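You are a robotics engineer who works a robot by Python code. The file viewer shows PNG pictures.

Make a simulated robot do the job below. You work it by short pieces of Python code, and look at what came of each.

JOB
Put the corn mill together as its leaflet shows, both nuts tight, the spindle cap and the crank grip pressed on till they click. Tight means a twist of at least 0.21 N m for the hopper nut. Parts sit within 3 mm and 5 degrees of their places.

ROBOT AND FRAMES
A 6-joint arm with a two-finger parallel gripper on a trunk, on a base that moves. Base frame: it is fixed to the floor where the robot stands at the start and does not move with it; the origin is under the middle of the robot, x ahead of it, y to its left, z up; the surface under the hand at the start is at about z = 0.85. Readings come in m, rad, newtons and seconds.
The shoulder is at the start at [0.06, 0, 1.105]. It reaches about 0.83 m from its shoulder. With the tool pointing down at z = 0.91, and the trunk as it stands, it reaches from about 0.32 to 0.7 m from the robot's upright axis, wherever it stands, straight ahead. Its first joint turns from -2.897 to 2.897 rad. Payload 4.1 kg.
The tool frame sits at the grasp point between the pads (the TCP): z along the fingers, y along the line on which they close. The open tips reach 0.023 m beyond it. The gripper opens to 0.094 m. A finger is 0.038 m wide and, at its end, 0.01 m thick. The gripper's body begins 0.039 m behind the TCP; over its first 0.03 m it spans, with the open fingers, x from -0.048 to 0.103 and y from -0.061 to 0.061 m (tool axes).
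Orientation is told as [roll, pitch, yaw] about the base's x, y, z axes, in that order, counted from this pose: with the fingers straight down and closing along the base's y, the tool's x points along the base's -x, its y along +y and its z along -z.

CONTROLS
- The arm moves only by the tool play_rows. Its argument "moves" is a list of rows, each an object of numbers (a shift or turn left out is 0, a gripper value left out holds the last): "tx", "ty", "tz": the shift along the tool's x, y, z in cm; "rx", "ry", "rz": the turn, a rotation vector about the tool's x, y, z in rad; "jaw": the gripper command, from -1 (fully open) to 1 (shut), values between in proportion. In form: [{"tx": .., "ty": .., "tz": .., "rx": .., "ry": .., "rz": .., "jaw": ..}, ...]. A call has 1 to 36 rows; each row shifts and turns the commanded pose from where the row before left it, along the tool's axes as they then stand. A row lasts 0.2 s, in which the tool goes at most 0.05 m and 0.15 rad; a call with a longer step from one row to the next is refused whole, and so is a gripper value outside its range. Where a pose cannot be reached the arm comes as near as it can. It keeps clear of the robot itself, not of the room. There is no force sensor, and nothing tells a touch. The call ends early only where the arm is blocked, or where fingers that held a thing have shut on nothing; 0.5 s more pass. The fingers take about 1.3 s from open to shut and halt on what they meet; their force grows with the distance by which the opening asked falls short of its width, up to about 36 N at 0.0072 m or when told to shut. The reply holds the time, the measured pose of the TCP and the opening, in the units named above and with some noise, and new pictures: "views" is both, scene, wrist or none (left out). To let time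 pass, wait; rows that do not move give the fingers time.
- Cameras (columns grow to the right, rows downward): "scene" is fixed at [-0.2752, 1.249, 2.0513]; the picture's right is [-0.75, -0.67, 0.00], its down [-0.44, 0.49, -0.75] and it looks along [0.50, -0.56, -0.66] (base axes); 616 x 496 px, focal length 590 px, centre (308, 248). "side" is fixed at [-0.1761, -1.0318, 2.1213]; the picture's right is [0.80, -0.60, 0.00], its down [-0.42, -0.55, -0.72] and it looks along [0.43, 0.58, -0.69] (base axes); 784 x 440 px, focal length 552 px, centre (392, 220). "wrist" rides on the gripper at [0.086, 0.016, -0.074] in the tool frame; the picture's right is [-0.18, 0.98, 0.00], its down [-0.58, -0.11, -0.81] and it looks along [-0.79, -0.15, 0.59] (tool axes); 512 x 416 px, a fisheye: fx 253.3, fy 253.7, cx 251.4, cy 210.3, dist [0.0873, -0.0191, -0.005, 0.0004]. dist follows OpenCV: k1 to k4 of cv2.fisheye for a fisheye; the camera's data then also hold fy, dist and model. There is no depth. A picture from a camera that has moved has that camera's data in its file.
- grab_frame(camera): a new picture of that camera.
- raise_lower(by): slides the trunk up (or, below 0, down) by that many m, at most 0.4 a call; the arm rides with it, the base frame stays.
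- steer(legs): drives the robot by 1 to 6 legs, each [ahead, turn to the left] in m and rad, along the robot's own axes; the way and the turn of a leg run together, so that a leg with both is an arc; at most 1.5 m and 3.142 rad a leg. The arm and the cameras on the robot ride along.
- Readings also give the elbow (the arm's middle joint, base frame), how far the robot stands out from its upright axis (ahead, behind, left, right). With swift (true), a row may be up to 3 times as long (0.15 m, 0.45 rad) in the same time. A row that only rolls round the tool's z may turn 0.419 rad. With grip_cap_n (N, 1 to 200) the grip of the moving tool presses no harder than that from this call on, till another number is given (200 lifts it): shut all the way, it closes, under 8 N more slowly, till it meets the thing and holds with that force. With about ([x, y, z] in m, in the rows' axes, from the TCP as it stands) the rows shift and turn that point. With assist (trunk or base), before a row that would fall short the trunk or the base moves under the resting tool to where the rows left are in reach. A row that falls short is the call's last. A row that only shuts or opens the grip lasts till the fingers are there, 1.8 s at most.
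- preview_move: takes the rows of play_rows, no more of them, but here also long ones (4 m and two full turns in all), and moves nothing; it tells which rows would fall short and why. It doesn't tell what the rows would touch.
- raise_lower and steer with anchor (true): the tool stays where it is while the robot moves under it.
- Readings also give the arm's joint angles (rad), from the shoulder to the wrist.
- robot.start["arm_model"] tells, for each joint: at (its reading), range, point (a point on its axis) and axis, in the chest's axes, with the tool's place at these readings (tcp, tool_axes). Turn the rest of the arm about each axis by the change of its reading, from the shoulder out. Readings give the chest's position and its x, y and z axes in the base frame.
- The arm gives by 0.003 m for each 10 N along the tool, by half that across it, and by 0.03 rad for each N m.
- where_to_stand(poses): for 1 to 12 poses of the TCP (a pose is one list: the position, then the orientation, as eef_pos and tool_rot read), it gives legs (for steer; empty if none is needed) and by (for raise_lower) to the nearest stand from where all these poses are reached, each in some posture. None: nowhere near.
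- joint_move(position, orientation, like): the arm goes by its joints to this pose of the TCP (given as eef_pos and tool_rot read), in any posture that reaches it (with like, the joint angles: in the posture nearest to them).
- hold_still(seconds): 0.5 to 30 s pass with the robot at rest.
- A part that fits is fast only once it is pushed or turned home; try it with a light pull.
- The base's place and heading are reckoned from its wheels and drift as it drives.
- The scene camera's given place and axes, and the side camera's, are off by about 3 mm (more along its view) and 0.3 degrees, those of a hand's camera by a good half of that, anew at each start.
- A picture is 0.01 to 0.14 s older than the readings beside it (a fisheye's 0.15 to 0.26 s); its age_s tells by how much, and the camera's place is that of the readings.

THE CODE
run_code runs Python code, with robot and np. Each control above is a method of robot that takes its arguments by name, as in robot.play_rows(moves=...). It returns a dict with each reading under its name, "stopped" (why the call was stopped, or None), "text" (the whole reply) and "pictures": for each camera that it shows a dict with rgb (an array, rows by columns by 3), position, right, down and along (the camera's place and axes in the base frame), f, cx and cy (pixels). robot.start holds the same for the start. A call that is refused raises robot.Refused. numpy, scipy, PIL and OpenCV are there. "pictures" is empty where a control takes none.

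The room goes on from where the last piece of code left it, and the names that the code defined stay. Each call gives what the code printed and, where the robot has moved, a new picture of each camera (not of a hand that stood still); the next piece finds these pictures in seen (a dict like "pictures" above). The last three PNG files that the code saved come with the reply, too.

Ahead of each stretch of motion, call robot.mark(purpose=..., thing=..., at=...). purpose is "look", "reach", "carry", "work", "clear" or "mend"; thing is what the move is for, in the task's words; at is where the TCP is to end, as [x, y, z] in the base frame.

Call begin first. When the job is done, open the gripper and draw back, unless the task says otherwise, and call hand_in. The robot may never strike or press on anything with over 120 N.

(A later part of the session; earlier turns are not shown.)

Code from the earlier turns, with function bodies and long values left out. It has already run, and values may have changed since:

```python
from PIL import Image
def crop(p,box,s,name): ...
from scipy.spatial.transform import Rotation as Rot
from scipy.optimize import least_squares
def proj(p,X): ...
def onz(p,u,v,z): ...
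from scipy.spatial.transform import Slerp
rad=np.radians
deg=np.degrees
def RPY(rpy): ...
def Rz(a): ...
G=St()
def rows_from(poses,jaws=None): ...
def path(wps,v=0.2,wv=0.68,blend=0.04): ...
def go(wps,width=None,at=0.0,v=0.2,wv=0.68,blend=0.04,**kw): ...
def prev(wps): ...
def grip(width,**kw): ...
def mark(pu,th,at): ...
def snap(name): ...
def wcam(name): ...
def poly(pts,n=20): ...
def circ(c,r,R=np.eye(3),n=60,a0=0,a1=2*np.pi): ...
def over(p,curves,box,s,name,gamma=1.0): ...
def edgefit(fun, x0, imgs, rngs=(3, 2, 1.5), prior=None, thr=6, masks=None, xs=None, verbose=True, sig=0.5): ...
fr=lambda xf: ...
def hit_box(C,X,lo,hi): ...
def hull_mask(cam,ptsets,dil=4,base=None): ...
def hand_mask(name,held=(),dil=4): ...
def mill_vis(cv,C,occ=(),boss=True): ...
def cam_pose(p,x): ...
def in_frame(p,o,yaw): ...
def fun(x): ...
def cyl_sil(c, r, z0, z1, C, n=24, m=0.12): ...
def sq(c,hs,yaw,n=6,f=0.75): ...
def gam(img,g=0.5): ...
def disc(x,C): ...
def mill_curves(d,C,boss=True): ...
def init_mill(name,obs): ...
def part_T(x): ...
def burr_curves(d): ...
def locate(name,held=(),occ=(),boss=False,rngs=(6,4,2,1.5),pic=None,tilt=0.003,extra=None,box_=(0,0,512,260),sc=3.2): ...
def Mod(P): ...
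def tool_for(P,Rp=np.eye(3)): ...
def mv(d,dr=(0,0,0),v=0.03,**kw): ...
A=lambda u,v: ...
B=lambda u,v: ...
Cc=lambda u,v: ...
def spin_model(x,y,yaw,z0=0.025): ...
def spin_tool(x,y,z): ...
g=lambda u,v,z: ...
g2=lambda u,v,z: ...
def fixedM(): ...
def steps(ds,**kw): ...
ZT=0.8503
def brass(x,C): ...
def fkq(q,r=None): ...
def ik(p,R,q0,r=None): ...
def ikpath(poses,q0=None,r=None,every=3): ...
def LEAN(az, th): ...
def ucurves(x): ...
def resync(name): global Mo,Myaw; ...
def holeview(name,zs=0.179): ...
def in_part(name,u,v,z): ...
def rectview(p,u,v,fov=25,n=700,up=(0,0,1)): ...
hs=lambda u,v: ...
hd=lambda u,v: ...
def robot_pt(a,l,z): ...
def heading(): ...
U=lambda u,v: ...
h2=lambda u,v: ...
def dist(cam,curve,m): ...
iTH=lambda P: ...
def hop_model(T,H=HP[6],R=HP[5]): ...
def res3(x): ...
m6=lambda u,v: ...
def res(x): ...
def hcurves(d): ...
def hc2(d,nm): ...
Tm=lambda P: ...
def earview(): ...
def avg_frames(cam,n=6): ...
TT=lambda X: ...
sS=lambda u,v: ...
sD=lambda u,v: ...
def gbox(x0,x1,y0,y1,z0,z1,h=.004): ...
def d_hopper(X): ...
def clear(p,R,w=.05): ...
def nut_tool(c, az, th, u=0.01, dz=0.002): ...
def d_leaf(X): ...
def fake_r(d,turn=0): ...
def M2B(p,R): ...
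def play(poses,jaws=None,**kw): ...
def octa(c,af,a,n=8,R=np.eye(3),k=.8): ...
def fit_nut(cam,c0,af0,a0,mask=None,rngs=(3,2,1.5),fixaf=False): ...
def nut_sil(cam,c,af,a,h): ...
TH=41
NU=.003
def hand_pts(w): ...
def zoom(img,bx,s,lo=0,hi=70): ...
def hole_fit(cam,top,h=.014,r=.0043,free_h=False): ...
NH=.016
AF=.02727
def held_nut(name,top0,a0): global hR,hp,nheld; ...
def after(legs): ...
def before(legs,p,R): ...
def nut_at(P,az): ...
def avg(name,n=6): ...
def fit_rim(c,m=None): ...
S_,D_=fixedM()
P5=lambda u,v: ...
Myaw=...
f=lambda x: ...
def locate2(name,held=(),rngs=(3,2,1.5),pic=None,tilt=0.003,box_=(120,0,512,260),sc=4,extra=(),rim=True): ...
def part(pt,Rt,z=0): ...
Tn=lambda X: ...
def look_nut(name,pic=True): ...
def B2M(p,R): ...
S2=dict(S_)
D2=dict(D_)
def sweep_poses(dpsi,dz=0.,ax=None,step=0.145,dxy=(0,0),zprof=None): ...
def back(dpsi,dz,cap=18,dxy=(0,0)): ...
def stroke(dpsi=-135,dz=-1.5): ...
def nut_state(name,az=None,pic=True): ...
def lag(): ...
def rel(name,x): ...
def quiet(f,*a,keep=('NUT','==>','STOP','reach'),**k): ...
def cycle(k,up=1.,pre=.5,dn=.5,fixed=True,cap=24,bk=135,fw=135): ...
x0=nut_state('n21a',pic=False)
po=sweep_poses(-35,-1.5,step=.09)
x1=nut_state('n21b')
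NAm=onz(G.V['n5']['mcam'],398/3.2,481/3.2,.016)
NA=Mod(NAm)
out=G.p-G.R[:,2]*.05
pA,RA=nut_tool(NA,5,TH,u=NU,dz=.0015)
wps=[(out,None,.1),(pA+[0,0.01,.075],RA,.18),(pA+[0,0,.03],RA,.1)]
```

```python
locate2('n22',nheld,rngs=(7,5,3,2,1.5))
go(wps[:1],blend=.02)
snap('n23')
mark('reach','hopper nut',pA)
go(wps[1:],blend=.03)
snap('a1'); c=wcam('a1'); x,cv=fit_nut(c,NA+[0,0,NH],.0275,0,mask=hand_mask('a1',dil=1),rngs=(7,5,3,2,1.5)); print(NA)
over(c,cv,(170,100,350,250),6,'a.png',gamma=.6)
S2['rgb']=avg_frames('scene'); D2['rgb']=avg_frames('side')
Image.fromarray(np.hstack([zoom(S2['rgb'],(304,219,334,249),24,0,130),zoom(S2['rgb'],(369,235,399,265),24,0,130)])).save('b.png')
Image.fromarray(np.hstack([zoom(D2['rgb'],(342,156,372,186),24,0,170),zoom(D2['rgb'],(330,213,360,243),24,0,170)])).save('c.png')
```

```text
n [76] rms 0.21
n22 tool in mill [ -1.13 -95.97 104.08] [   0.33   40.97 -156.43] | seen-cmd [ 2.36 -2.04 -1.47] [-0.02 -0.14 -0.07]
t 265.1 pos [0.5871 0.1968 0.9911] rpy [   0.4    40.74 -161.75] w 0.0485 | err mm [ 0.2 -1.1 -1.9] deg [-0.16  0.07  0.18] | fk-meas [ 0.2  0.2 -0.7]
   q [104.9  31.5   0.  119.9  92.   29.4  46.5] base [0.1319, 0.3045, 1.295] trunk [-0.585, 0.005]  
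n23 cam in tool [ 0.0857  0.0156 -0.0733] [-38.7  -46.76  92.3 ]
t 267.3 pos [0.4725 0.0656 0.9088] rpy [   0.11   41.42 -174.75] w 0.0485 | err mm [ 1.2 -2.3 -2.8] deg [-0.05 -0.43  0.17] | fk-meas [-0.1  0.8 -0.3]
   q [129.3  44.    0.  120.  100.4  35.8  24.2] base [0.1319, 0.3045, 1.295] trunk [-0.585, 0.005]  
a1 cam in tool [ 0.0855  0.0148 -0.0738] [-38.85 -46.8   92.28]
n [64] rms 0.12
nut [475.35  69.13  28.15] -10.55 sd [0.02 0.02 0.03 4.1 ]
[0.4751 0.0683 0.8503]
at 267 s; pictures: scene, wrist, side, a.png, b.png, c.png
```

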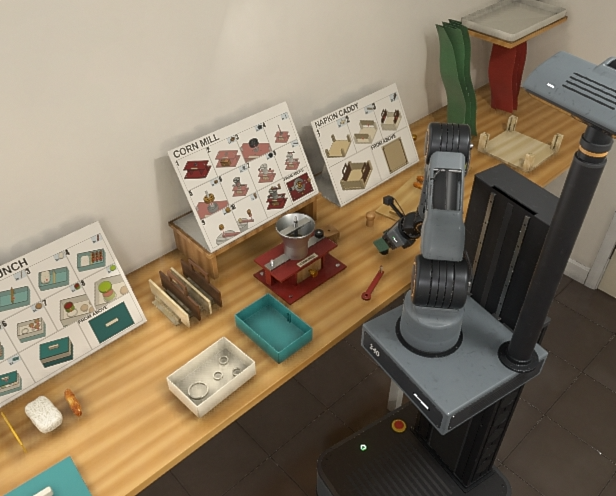

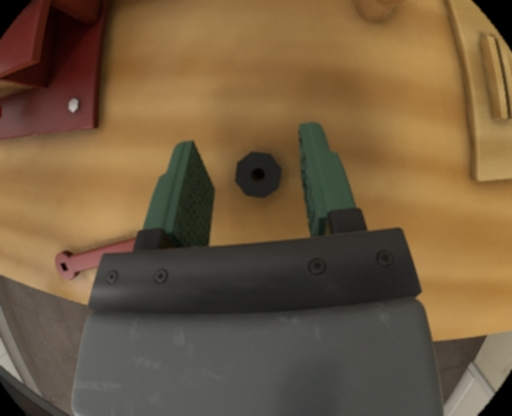

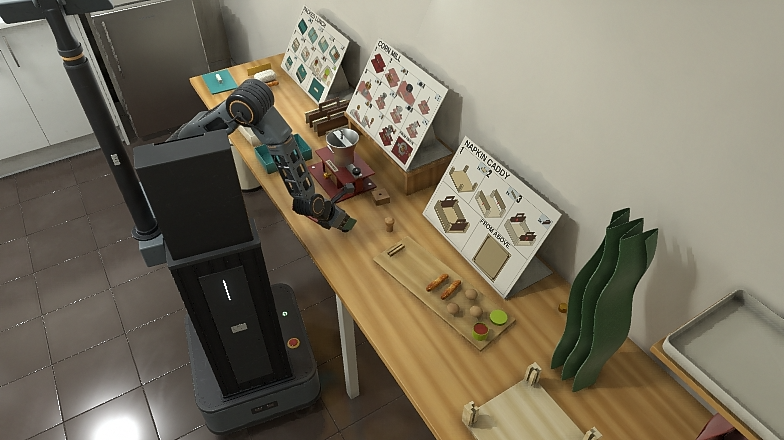

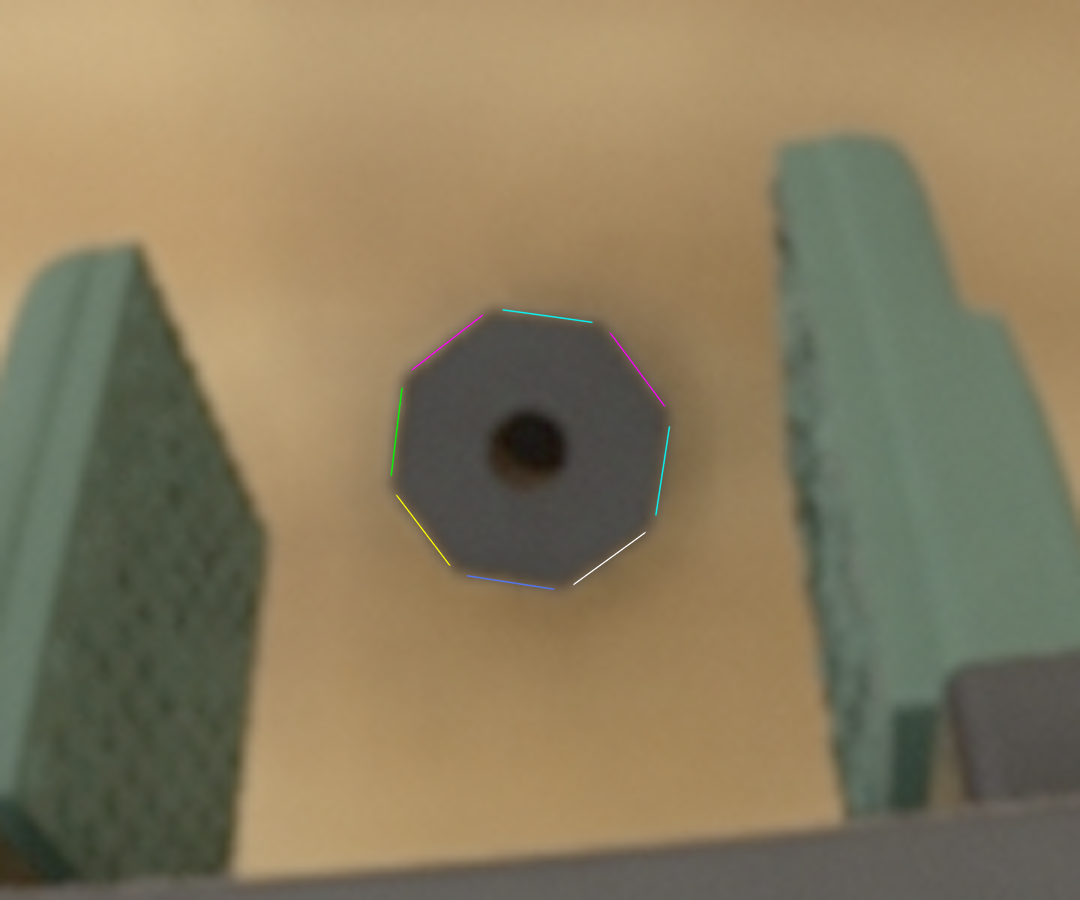

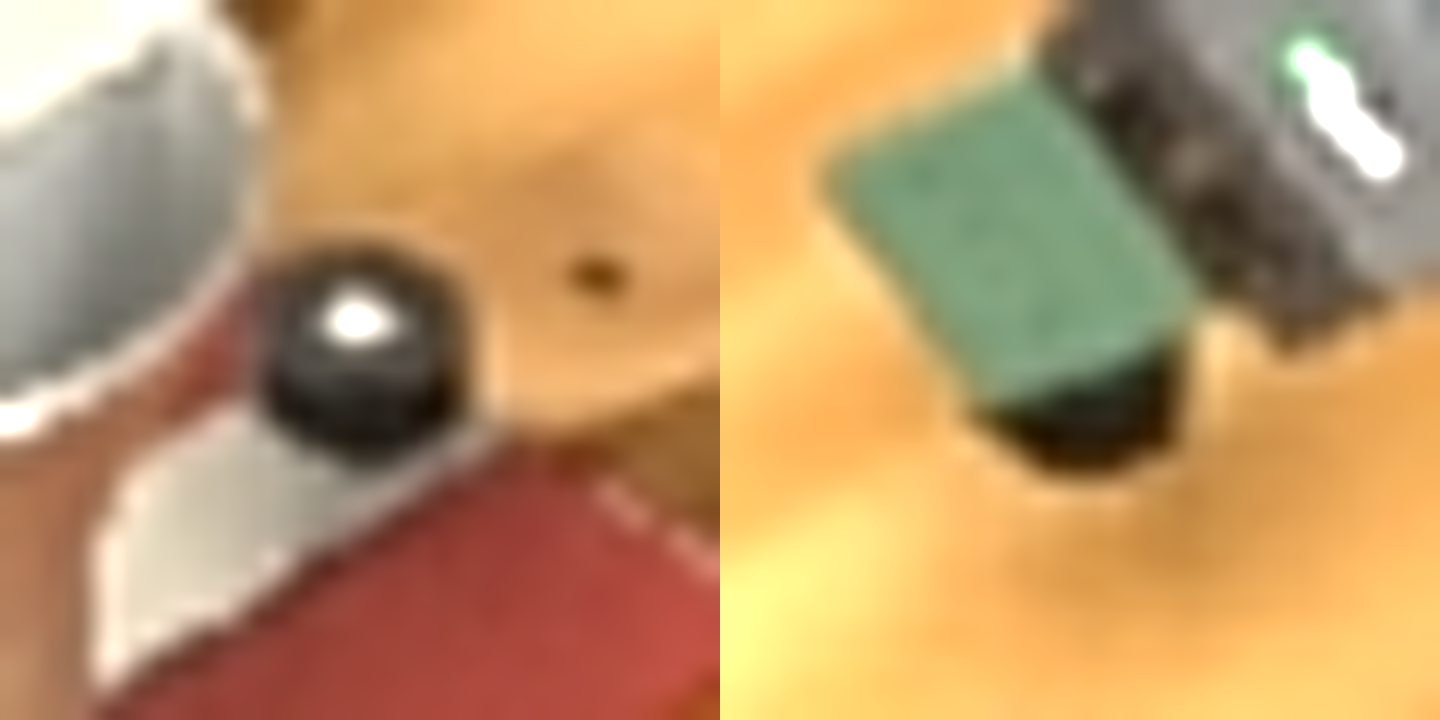

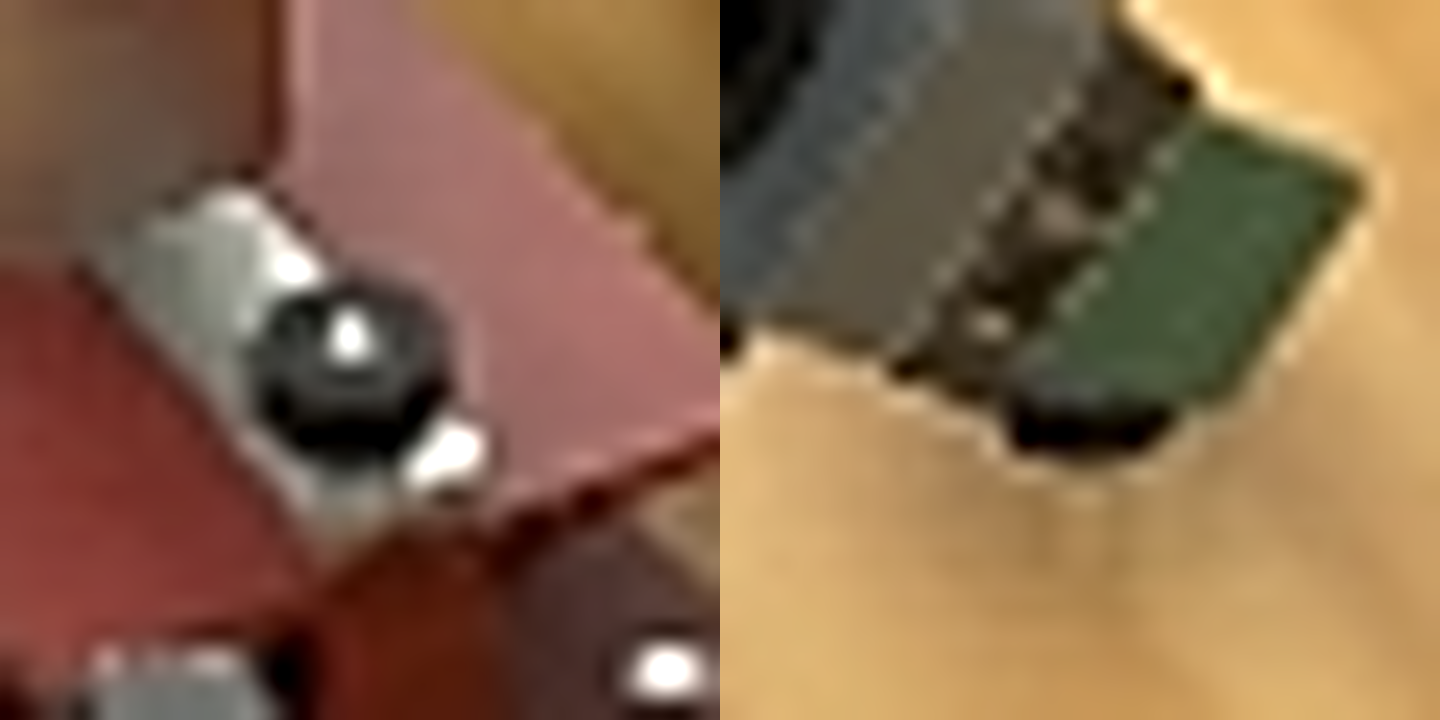

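```python
from scipy.spatial import ConvexHull
def fit_sil(cams,c0,a,h=.0145,af=.027,fixxy=False):
    V0=lambda af,h:np.array([[af/2/np.cos(np.pi/8)*np.cos(a+np.pi/8+i*np.pi/4),af/2/np.cos(np.pi/8)*np.sin(a+np.pi/8+i*np.pi/4),z] for z in (0,h) for i in range(8)])
    hv=[ConvexHull(proj(c,V0(af,h)+c0)).vertices for c in cams]
    f=lambda x:[poly(V0(x[3],x[4])[v]+x[:3],5) for v in hv]
    x=edgefit(lambda x:[[proj(c,X)] for c,X in zip(cams,f(x))],[*c0,af,h],[c['rgb'] for c in cams],rngs=(1.5,1.2,1),thr=5,prior=(lambda x:(x[:2]-c0[:2])/1e-5) if fixxy else None); print((x*1e3).round(2),'mid z',round((x[2]+x[4]/2)*1e3,2)); return f(x)
fit_sil([S_,D_],np.array([*NAm[:2],0]),rad(-10.55)-Myaw)
cv=fit_sil([S2,D2],np.array([0,-.0922,.077]),rad(8.2))
cv=fit_sil([S2,D2],np.array([0,-.0922,.077]),rad(8.2),fixxy=True)
ear=poly([[-.014,-.035,.073],[.0145,-.035,.073],[.0145,-.107,.073],[-.014,-.107,.073]]); deck=poly([[-.06,.112,.0675],[.06,.112,.0675],[.06,-.112,.0675],[-.06,-.112,.0675]])
over(S2,[cv[0],ear,deck],(300,217,340,257),22,'b.png',gamma=.6); over(D2,[cv[1],ear,deck],(338,150,378,190),22,'c.png',gamma=.6)
pt,Rt=locate2('n23',rngs=(7,5,3,2,1.5),extra=[np.vstack([circ([0,-.092,z],.016) for z in (.073,.095)])]); c=G.V['n23']['mcam']; print(c['position'])
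over(c,octa([0.0004,-.0922,.093],AF,rad(8.2))+octa([0.0004,-.0922,.077],AF,rad(8.2))+[ear],(205,70,285,150),12,'a.png',gamma=.6)
```

```text
n [50, 50] rms 0.12
[-131.46 -247.74    5.12   26.44   11.59] mid z 10.91
n [49, 50] rms 0.19
[  0.54 -93.94  79.44  25.39  13.02] mid z 85.95
n [49, 50] rms 0.3
[  0.   -92.2   80.06  25.72  13.24] mid z 86.68
n [131] rms 0.22
n23 tool in mill [ -31.36 -103.77  141.05] [   0.42   40.8  -156.17] | seen-cmd [ 2.19  3.05 -2.31] [-0.15 -0.01  0.14]
[-0.0099 -0.1112  0.2534]
at 267 s; pictures: b.png, c.png, a.png
```

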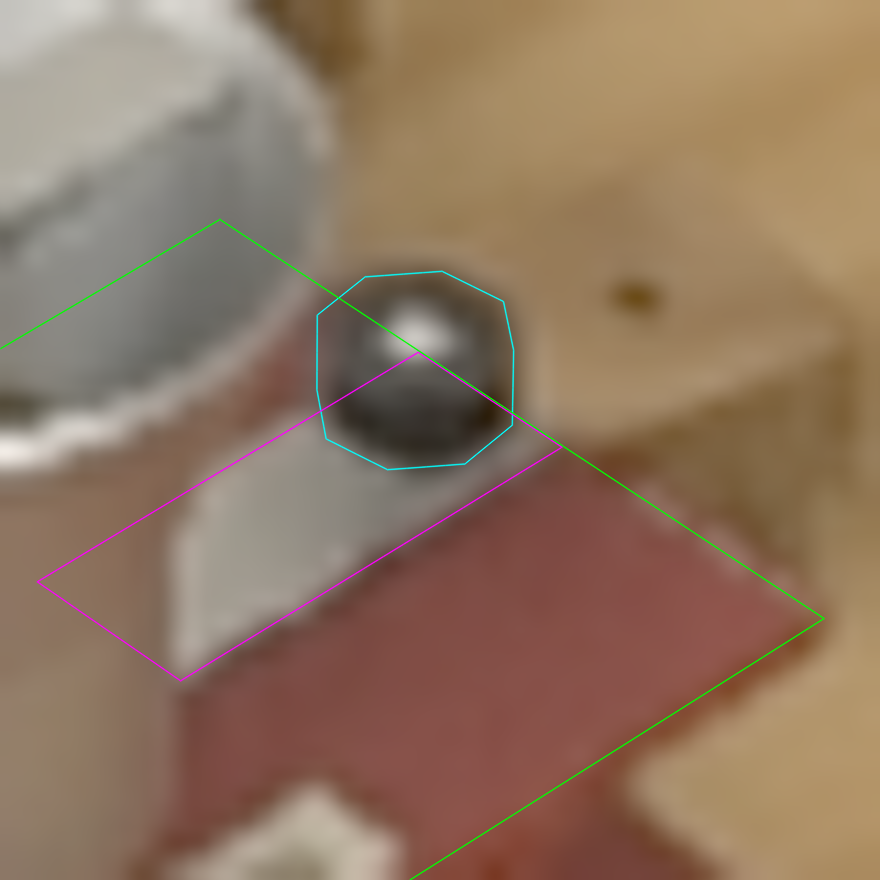

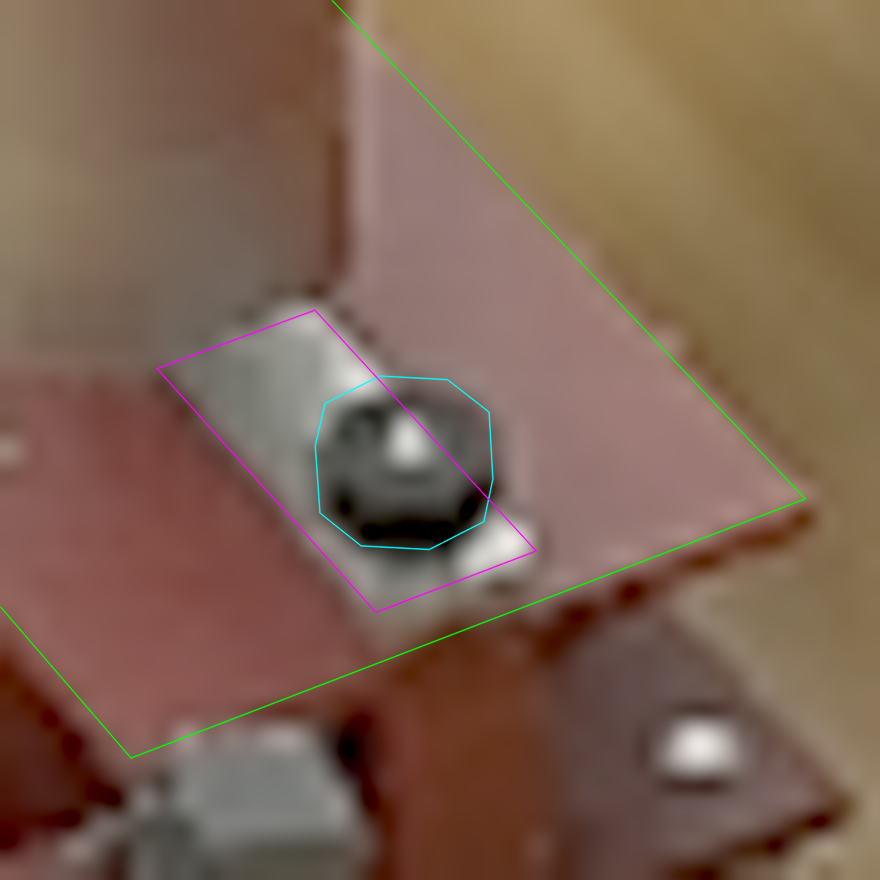

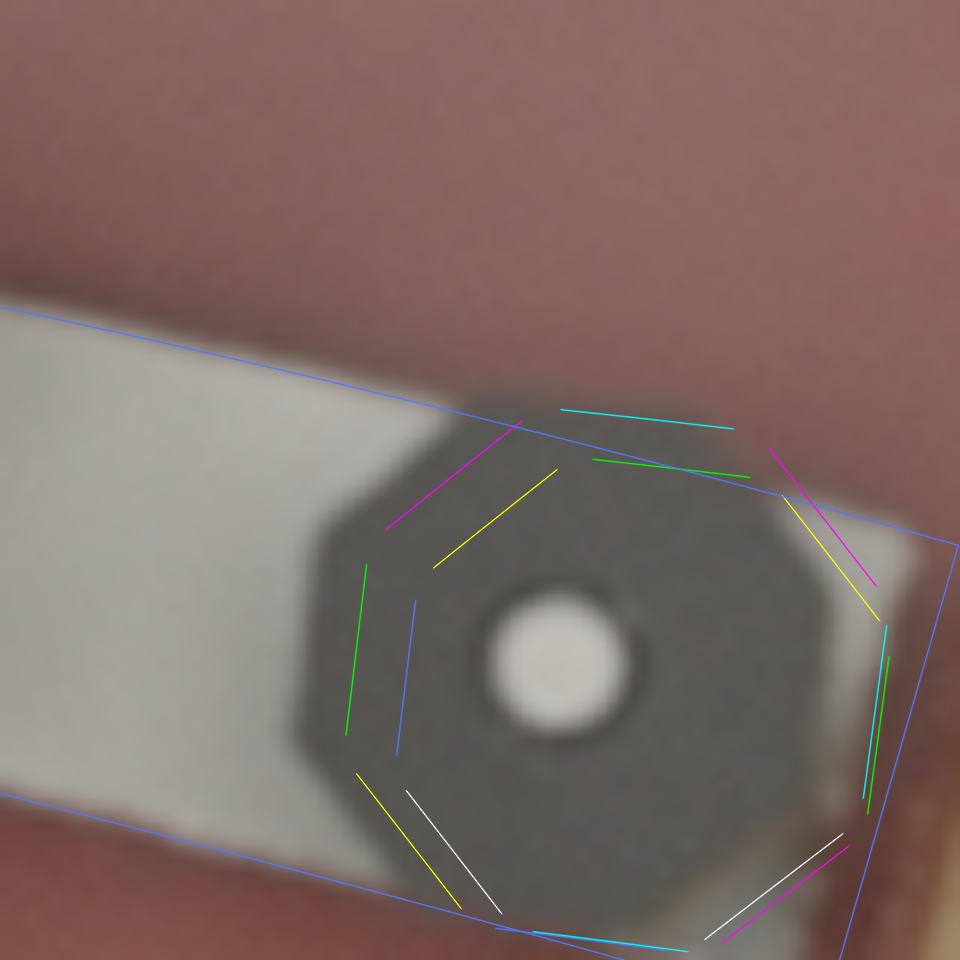

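```python
G.p=G.p+np.array([.5,-1.5,-2.4])*1e-3; G.V['a1']['cmd']=(G.p.copy(),G.R.copy())
c=wcam('a1'); x,cv=fit_nut(c,NA+[0,0,NH],.0275,rad(-10.5),mask=hand_mask('a1',dil=1),rngs=(5,3,2,1.5)); NA[:2]=x[:2]; aA=x[3]
pA,RA=nut_tool(NA,3,TH,u=NU,dz=.0018)
go([(pA,RA,.045)],blend=.02)
snap('a2'); c=wcam('a2'); x,cv=fit_nut(c,NA+[0,0,NH],.0275,aA,mask=hand_mask('a2',dil=1),rngs=(5,3,2,1.5))
if np.linalg.norm(x[:2]-NA[:2])<.002:
    grip(0.0); snap('a3'); avg('a3',4); x,cv=held_nut('a3',NA+[0,0,NH],aA); c=wcam('a3'); y,cv2_=hole_fit(c,x[:3],h=.017); over(c,cv+cv2_,(200,120,320,240),8,'a.png',gamma=.5)
```

```text
n [64] rms 0.12
nut [476.05  67.39  27.72] -10.55 sd [0.02 0.02 0.02 4.1 ]
t 268.6 pos [0.4734 0.0683 0.8817] rpy [   0.     41.48 -176.64] w 0.0485 | err mm [ 1.1  1.1 -0.2] deg [ 0.03 -0.48  0.36] | fk-meas [-0.3 -0.5  0.4]
   q [128.8  48.5   0.  118.9 107.4  36.1  18.3] base [0.1319, 0.3045, 1.295] trunk [-0.585, 0.005]  
a2 cam in tool [ 0.0849  0.0151 -0.0744] [-39.03 -46.82  92.35]
n [64] rms 0.15
nut [475.51  67.17  27.46] -10.23 sd [0.01 0.01 0.02 3.54]
t 269.5 pos [0.4732 0.0679 0.8815] rpy [   0.29   41.14 -176.41] w 0.0284 | err mm [ 0.9  0.7 -0.4] deg [-0.21 -0.15  0.4 ] | fk-meas [-0.7 -0.8  0.3]
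   q [128.8  48.4   0.  118.9 107.5  35.7  18.2] base [0.1319, 0.3045, 1.295] trunk [-0.585, 0.005]  
a3 cam in tool [ 0.0849  0.0162 -0.075 ] [-38.82 -46.88  92.37]
n [43] rms 0.17
nut [475.95  67.32 869.28] -10.36 sd [0.02 0.03 0.13 4.87]
hp [-16.09  -0.01  23.98]
n [52] rms 0.11
top [-0.03  0.01] bottom [ 0.06 -0.11] r 0.004151837374018264
at 270 s; pictures: scene, wrist, side, a.png
```

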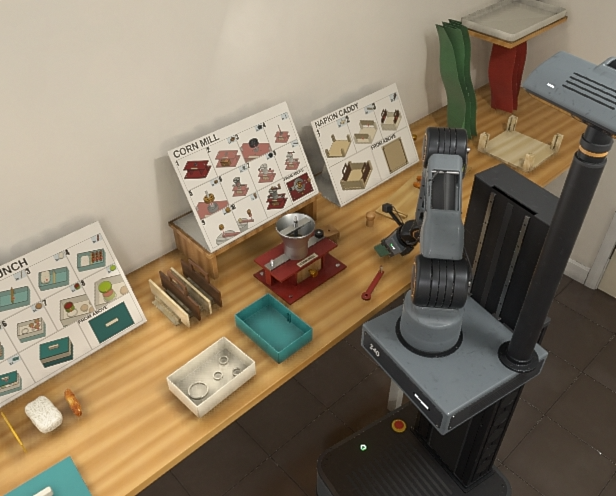

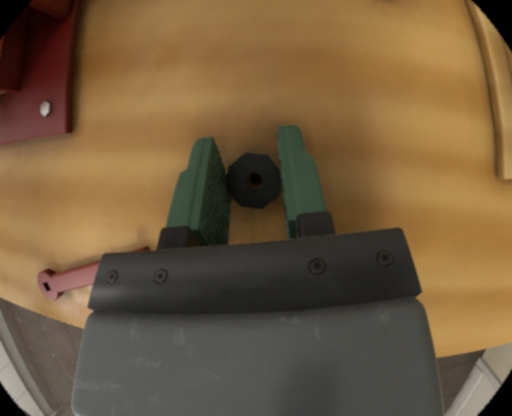

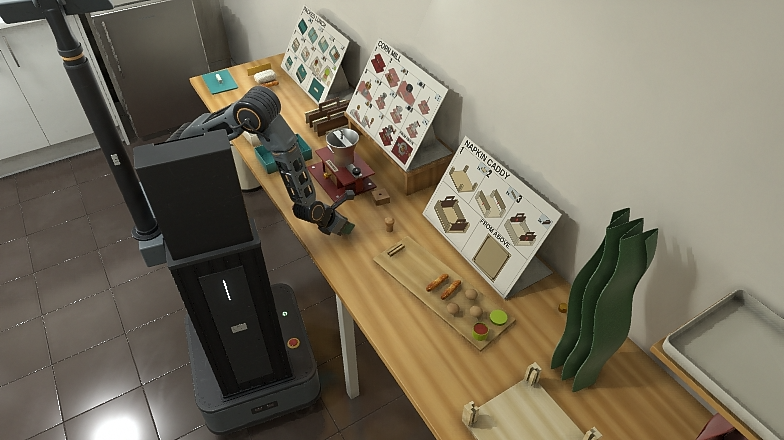

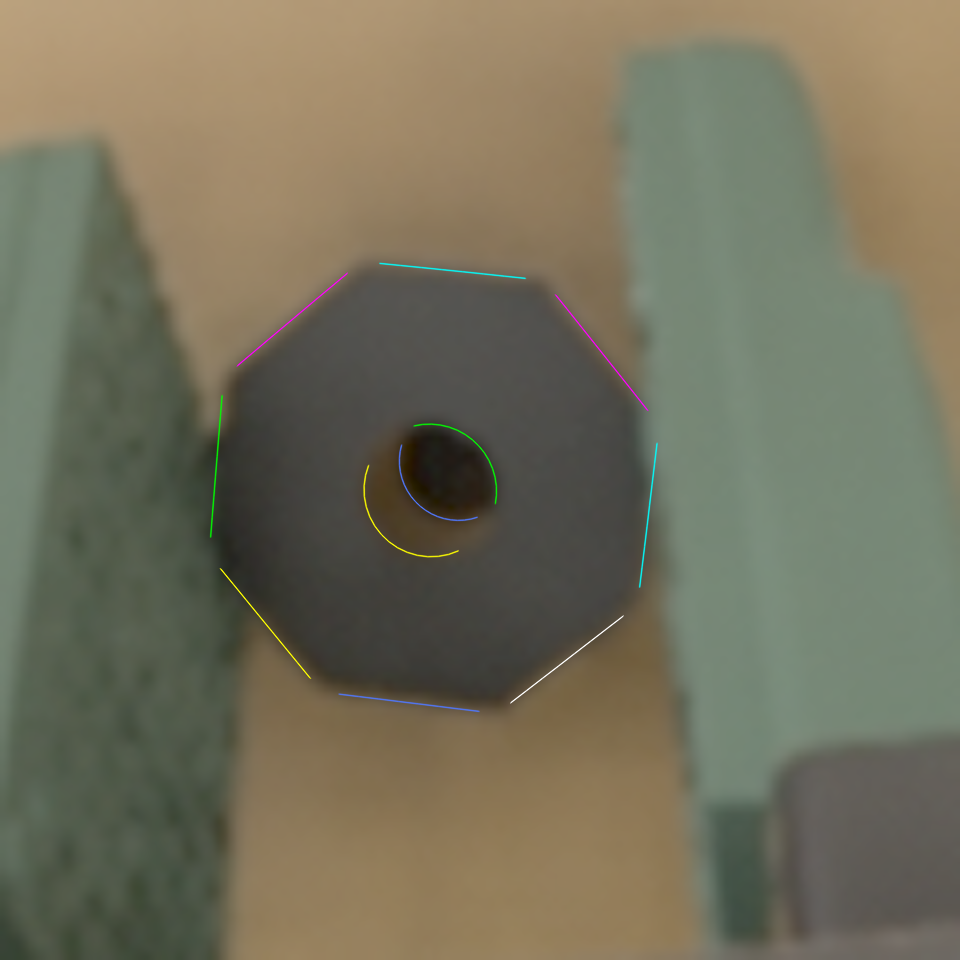

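```python
Rr=RPY(G.r['tool_rot']); hR=Rr.T@Rz(np.arctan2(Rr[1,2],Rr[0,2]))
ST=SL=np.array([.0002,.0922,0])
a1=nut_at(SL+[-.012,.008,.122],-34); a2=nut_at(SL+[0,0,.103],-34)
wps=[(G.p+[0,.005,.06],LEAN(0,38),.12),(Mod(np.array([-.125,-.06,.15])),LEAN(-12,17)),(Mod(np.array([-.10,.05,.16])),LEAN(-24,20)),(*a1,.15),(*a2,.05)]
po=path(wps); ikpath(po,every=1); print([min(v[0] for v in clear(*B2M(*q),w=.03).values()) for q in po]); print(robot.preview_move(moves=rows_from(po))['text'])
```

```text
0 [0.472 0.068 0.888] [129.  47.   0. 120. 107.  35.  20.] 0.0
1 [0.472 0.069 0.906] [128.  44.   0. 121. 105.  33.  23.] 0.0
2 [0.473 0.073 0.929] [127.  39.   0. 123. 102.  31.  29.] 0.0
3 [0.476 0.093 0.947] [124.  34.   0. 127. 102.  27.  35.] 0.0
4 [0.481 0.127 0.959] [117.  29.   0. 131. 102.  20.  42.] 0.0
5 [0.487 0.165 0.971] [110.  24.   0. 134.  96.  14.  57.] 0.0
6 [0.492 0.202 0.983] [102.  20.   0. 135.  67.   9.  95.] 0.0
7 [0.499 0.24  0.994] [ 94.  17.   0. 135.  20.   9. 151.] 0.0
8 [0.509 0.277 1.002] [ 87.  16.   0. 134.  -3.  12. 185.] 0.0
9 [0.521 0.315 1.005] [ 79.  16.   0. 134. -21.  13. 213.] 0.0
10 [0.536 0.348 1.008] [ 72.  17.   0. 131. -36.  15. 238.] 0.0
11 [0.557 0.37  1.007] [ 67.  20.   0. 128. -54.  18. 264.] 0.0
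12 [0.584 0.384 1.005] [ 63.  25.   0. 124. -70.  23. 287.] 0.0
13 [0.609 0.396 1.002] [ 59.  29.   0. 119. -78.  29. 301.] 0.0
14 [0.626 0.401 0.997] [ 58.  33.   0. 116. -81.  33. 307.] 0.0
15 [0.633 0.399 0.989] [ 58.  35.   0. 114. -83.  33. 308.] 0.0
16 [0.636 0.396 0.983] [ 59.  36.   0. 113. -84.  33. 309.] 0.0
17 [0.637 0.395 0.981] [ 59.  36.   0. 113. -84.  33. 309.] 0.0
[198, 197, 190, 168, 136, 104, 78, 60, 41, 34, 31, 21, 9, 8, 12, 13, 13, 13]
would fall short: row 9, 10, 11, 12, 13, 14 (row 9: joint 6 at its end (1 is at the shoulder); short by 0.011 m and 0.017 rad; another posture of the arm reaches the last pose; with assist the robot looks for a place from which the rows are in reach)
at 270 s; pictures: scene, wrist, side
```

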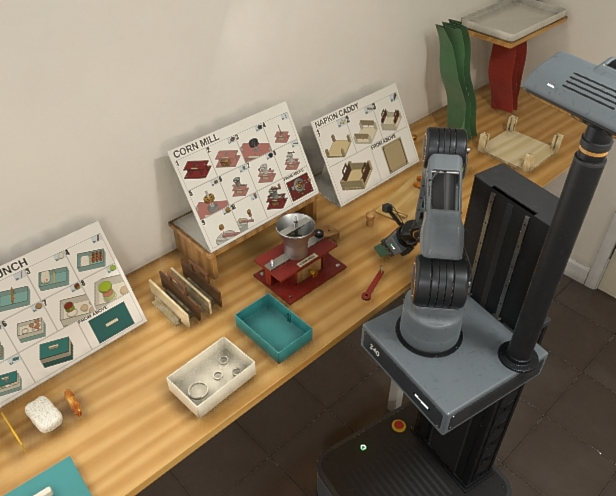

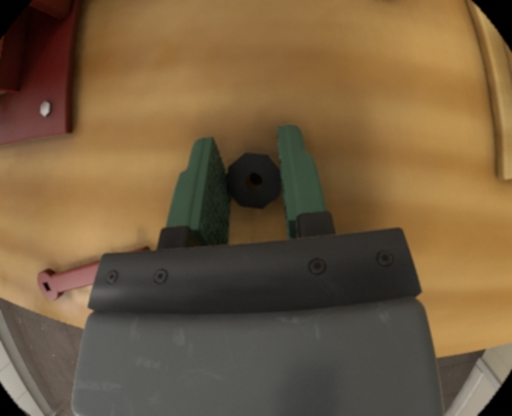

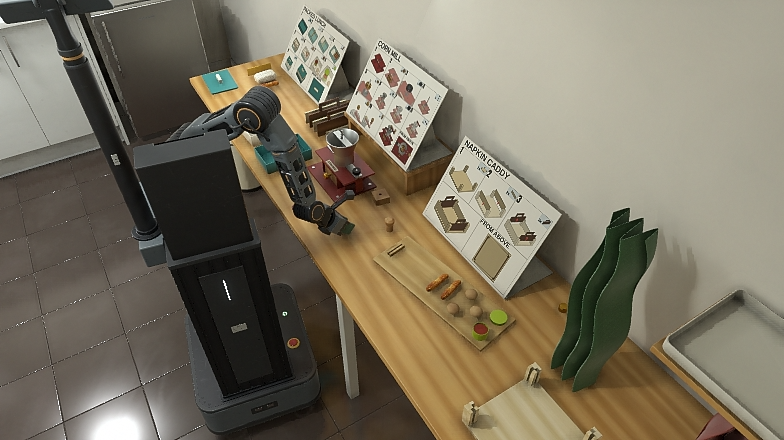

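```python
from scipy.interpolate import PchipInterpolator
def ikpos(p,qw,q0):
    q=np.array(q0,float); q[4:]=qw; idx=[0,1,3]
    def res(z): q[idx]=z; return fkq(q)[0]-p
    q[idx]=least_squares(res,q[idx].copy()).x; return q.copy()
def resample(ps,Rs,vmax=.04,wmax=.146):
    rot=Rot.from_matrix(np.array(Rs)); ps=np.array(ps); d=np.maximum(np.linalg.norm(np.diff(ps,axis=0),axis=1)/vmax,(rot[:-1].inv()*rot[1:]).magnitude()/wmax)+1e-6; T=np.r_[0,np.cumsum(d)]
    n=int(np.ceil(T[-1]+1)); w=np.ones(n); w[0]=.6; w[-1]=.4; ts=np.minimum(np.cumsum(w)/w.sum()*T[-1],T[-1]); sl=Slerp(T,rot)
    return [(np.array([np.interp(t,T,ps[:,k]) for k in range(3)]),sl(t).as_matrix()) for t in ts]
def wrist_path(ts,pts,Rend,qend_guess,wprof=lambda s:s,n=80,**kw):
    q0,_=ik(G.p,G.R,G.r['joint angles']); q1,e=ik(pts[-1],Rend,qend_guess); P=PchipInterpolator([0]+list(ts),np.array([G.p]+list(pts))); q=q0; ps=[];Rs=[]
    for s in np.linspace(0,1,n):
        k=wprof(s); q=ikpos(P(s),q0[4:]*(1-k)+q1[4:]*k,q); ps.append(P(s)); Rs.append(fkq(q)[1])
    Rs[0]=G.R; Rs[-1]=Rend
    return resample(ps,Rs,**kw)
a1=nut_at(SL+[-.03,.02,.13],-34)
po=wrist_path([.15,.45,.72,1],[G.p+[0,.005,.07],Mod(np.array([-.125,-.08,.16])),Mod(np.array([-.11,.06,.17])),a1[0]],a1[1],rad([58,33,0,116,-81,33,-53]),wprof=lambda s:max(0,s-.05)/.95)
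print(len(po)); ikpath(po); print([min(v[0] for v in clear(*B2M(*q),w=.03).values()) for q in po]); print([int(1e3*(min((q[0]+P@q[1].T)[:,2].min() for P in hand_pts(.03).values())-ZT)) for q in po]); print(robot.preview_move(moves=rows_from(po[-36:]))['text'])
```

```text
41
0 [0.472 0.068 0.905] [129.  44.   0. 121. 107.  36.  19.] 0.0
3 [0.472 0.071 0.947] [129.  37.   0. 122.  91.  36.  12.] 0.0
6 [0.475 0.089 0.97 ] [127.  33.   0. 122.  75.  36.   6.] 0.0
9 [0.481 0.128 0.987] [121.  28.   0. 123.  61.  35.   1.] 0.0
12 [0.488 0.173 0.999] [114.  24.   0. 124.  48.  35.  -4.] 0.0
15 [0.495 0.215 1.007] [105.  21.   0. 125.  35.  35.  -9.] 0.0
18 [0.501 0.251 1.012] [ 97.  20.   0. 125.  23.  35. -14.] 0.0
21 [0.507 0.288 1.015] [ 88.  19.   0. 125.  10.  35. -18.] 0.0
24 [0.513 0.324 1.018] [ 79.  18.   0. 125.  -2.  35. -23.] 0.0
27 [0.52  0.355 1.019] [ 71.  18.   0. 124. -14.  35. -28.] 0.0
30 [0.531 0.377 1.02 ] [ 64.  20.   0. 124. -28.  35. -33.] 0.0
33 [0.548 0.395 1.018] [ 59.  22.   0. 123. -43.  35. -39.] 0.0
36 [0.572 0.41  1.015] [ 56.  25.   0. 121. -59.  35. -45.] 0.0
39 [0.604 0.418 1.009] [ 55.  29.   0. 118. -76.  35. -52.] 0.0
40 [0.609 0.418 1.008] [ 55.  30.   0. 118. -79.  35. -53.] 0.0
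[197, 187, 177, 170, 163, 156, 149, 143, 134, 127, 123, 109, 97, 87, 80, 72, 61, 53, 47, 44, 43, 46, 45, 39, 33, 30, 30, 32, 36, 38, 34, 31, 29, 29, 32, 36, 40, 38, 32, 26, 25]
[24, 40, 51, 61, 68, 75, 81, 88, 93, 99, 104, 108, 113, 117, 121, 124, 127, 130, 132, 133, 135, 138, 140, 142, 143, 142, 142, 141, 140, 138, 137, 136, 135, 133, 132, 131, 130, 129, 129, 128, 128]
every row is in reach
at 270 s; pictures: scene, wrist, side
```

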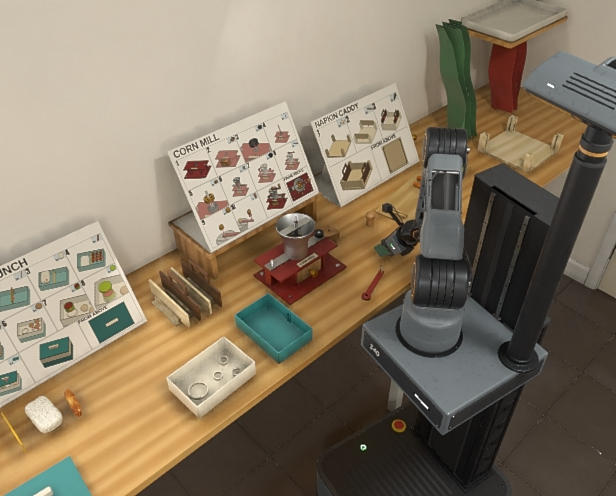

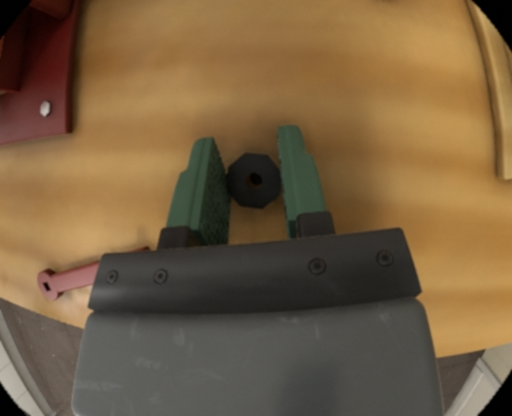

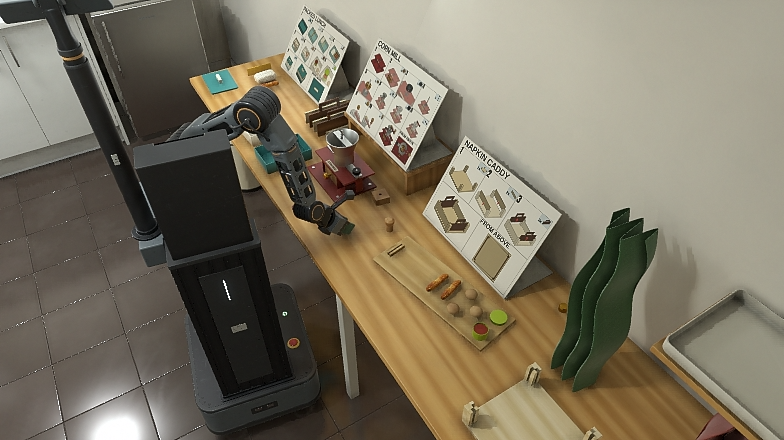

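```python
po=wrist_path([.15,.45,.72,1],[G.p+[0,.005,.06],Mod(np.array([-.125,-.08,.125])),Mod(np.array([-.11,.06,.15])),a1[0]],a1[1],rad([58,33,0,116,-81,33,-53]),wprof=lambda s:max(0,s-.05)/.95)
cl=[min(v[0] for v in clear(*B2M(*q),w=.03).values()) for q in po]; print(min(cl)); tx=robot.preview_move(moves=rows_from(po[1::2]+po[-1:]))['text']; print(tx)
assert min(cl)>18 and 'every' in tx
mark('carry','hopper nut',nut_at(SL+[0,0,.08],-34)[0])
play(po[:19]); snap('a4'); avg('a4',4)
play(po[19:]); snap('a5'); avg('a5',4)
crop(G.V['a4'],(0,0,512,260),3.2,'a.png')
pt,Rt=locate2('a5',nheld,rngs=(8,6,4,2.5,1.5),pic='b.png',box_=(0,0,512,260),sc=3.2); part(pt,Rt)
```

```text
16
every row is in reach
Traceback (most recent call last):
  File "code123", line 3, in <module>
    assert min(cl)>18 and 'every' in tx
           ^^^^^^^^^^^^^^^^^^^^^^^^^^^^
AssertionError
at 270 s; pictures: scene, wrist, side
```

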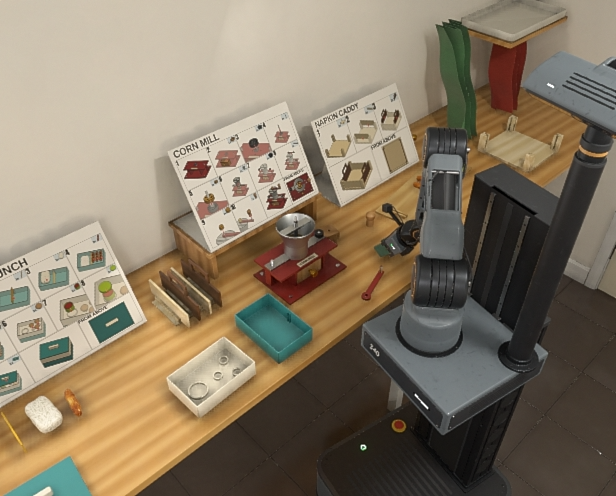

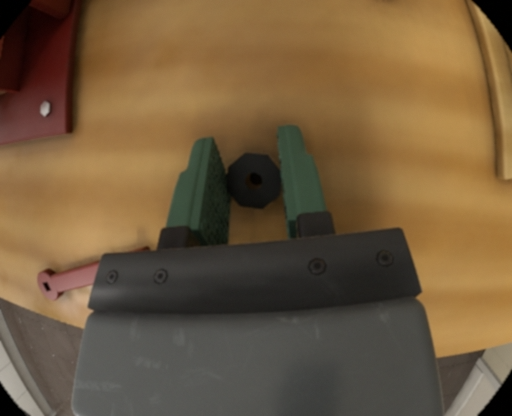

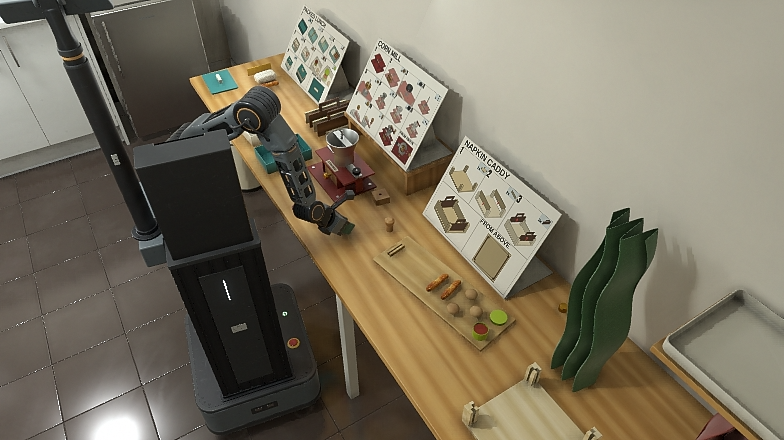

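```python
po=wrist_path([.15,.45,.72,1],[G.p+[0,.005,.06],Mod(np.array([-.132,-.08,.125])),Mod(np.array([-.12,.06,.155])),a1[0]],a1[1],rad([58,33,0,116,-81,33,-53]),wprof=lambda s:max(0,s-.05)/.95)
cl=[min(v[0] for v in clear(*B2M(*q),w=.03).values()) for q in po]; print(min(cl)); tx=robot.preview_move(moves=rows_from(po[1::2]+po[-1:]))['text']; print(tx)
assert min(cl)>18 and 'every' in tx
mark('carry','hopper nut',nut_at(SL+[0,0,.08],-34)[0])
play(po[:19]); snap('a4'); avg('a4',4)
play(po[19:]); snap('a5'); avg('a5',4)
crop(G.V['a4'],(0,0,512,260),3.2,'a.png')
pt,Rt=locate2('a5',nheld,rngs=(8,6,4,2.5,1.5),pic='b.png',box_=(0,0,512,260),sc=3.2); part(pt,Rt)
```

```text
25
every row is in reach
t 273.8 pos [0.4937 0.2546 0.978 ] rpy [ 12.32   3.5  -27.22] w 0.0284 | err mm [-0.5  1.1 -0.9] deg [-0.02  0.07  0.33] | fk-meas [ 0.6 -0.6 -0.2]
   q [ 97.   25.6   0.  123.7  22.1  35.3 -14.1] base [0.1319, 0.3044, 1.295] trunk [-0.585, 0.005]  
a4 cam in tool [ 0.0866  0.017  -0.0733] [-38.84 -46.71  92.28]
t 278.6 pos [0.6078 0.4186 1.0072] rpy [ -0.06  41.37 140.83] w 0.0284 | err mm [-1.5  0.7 -1.1] deg [ 0.06 -0.34  0.24] | fk-meas [1.  0.2 0.8]
   q [ 54.5  29.9   0.  118.4 -79.9  34.9 -51.4] base [0.1319, 0.3045, 1.295] trunk [-0.585, 0.005]  
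a5 cam in tool [ 0.0869  0.0158 -0.0757] [-38.8  -46.86  92.39]
n [156] rms 0.2
a5 tool in mill [-32.81 116.22 158.45] [  0.03  41.31 146.23] | seen-cmd [-0.03  1.91 -0.2 ] [ 0.07 -0.25 -0.04]
part [-29.7  114.14 129.81] axis tilt deg [-0.25 -0.07] yaw -34.04
at 279 s; pictures: scene, wrist, side, a.png, b.png
```

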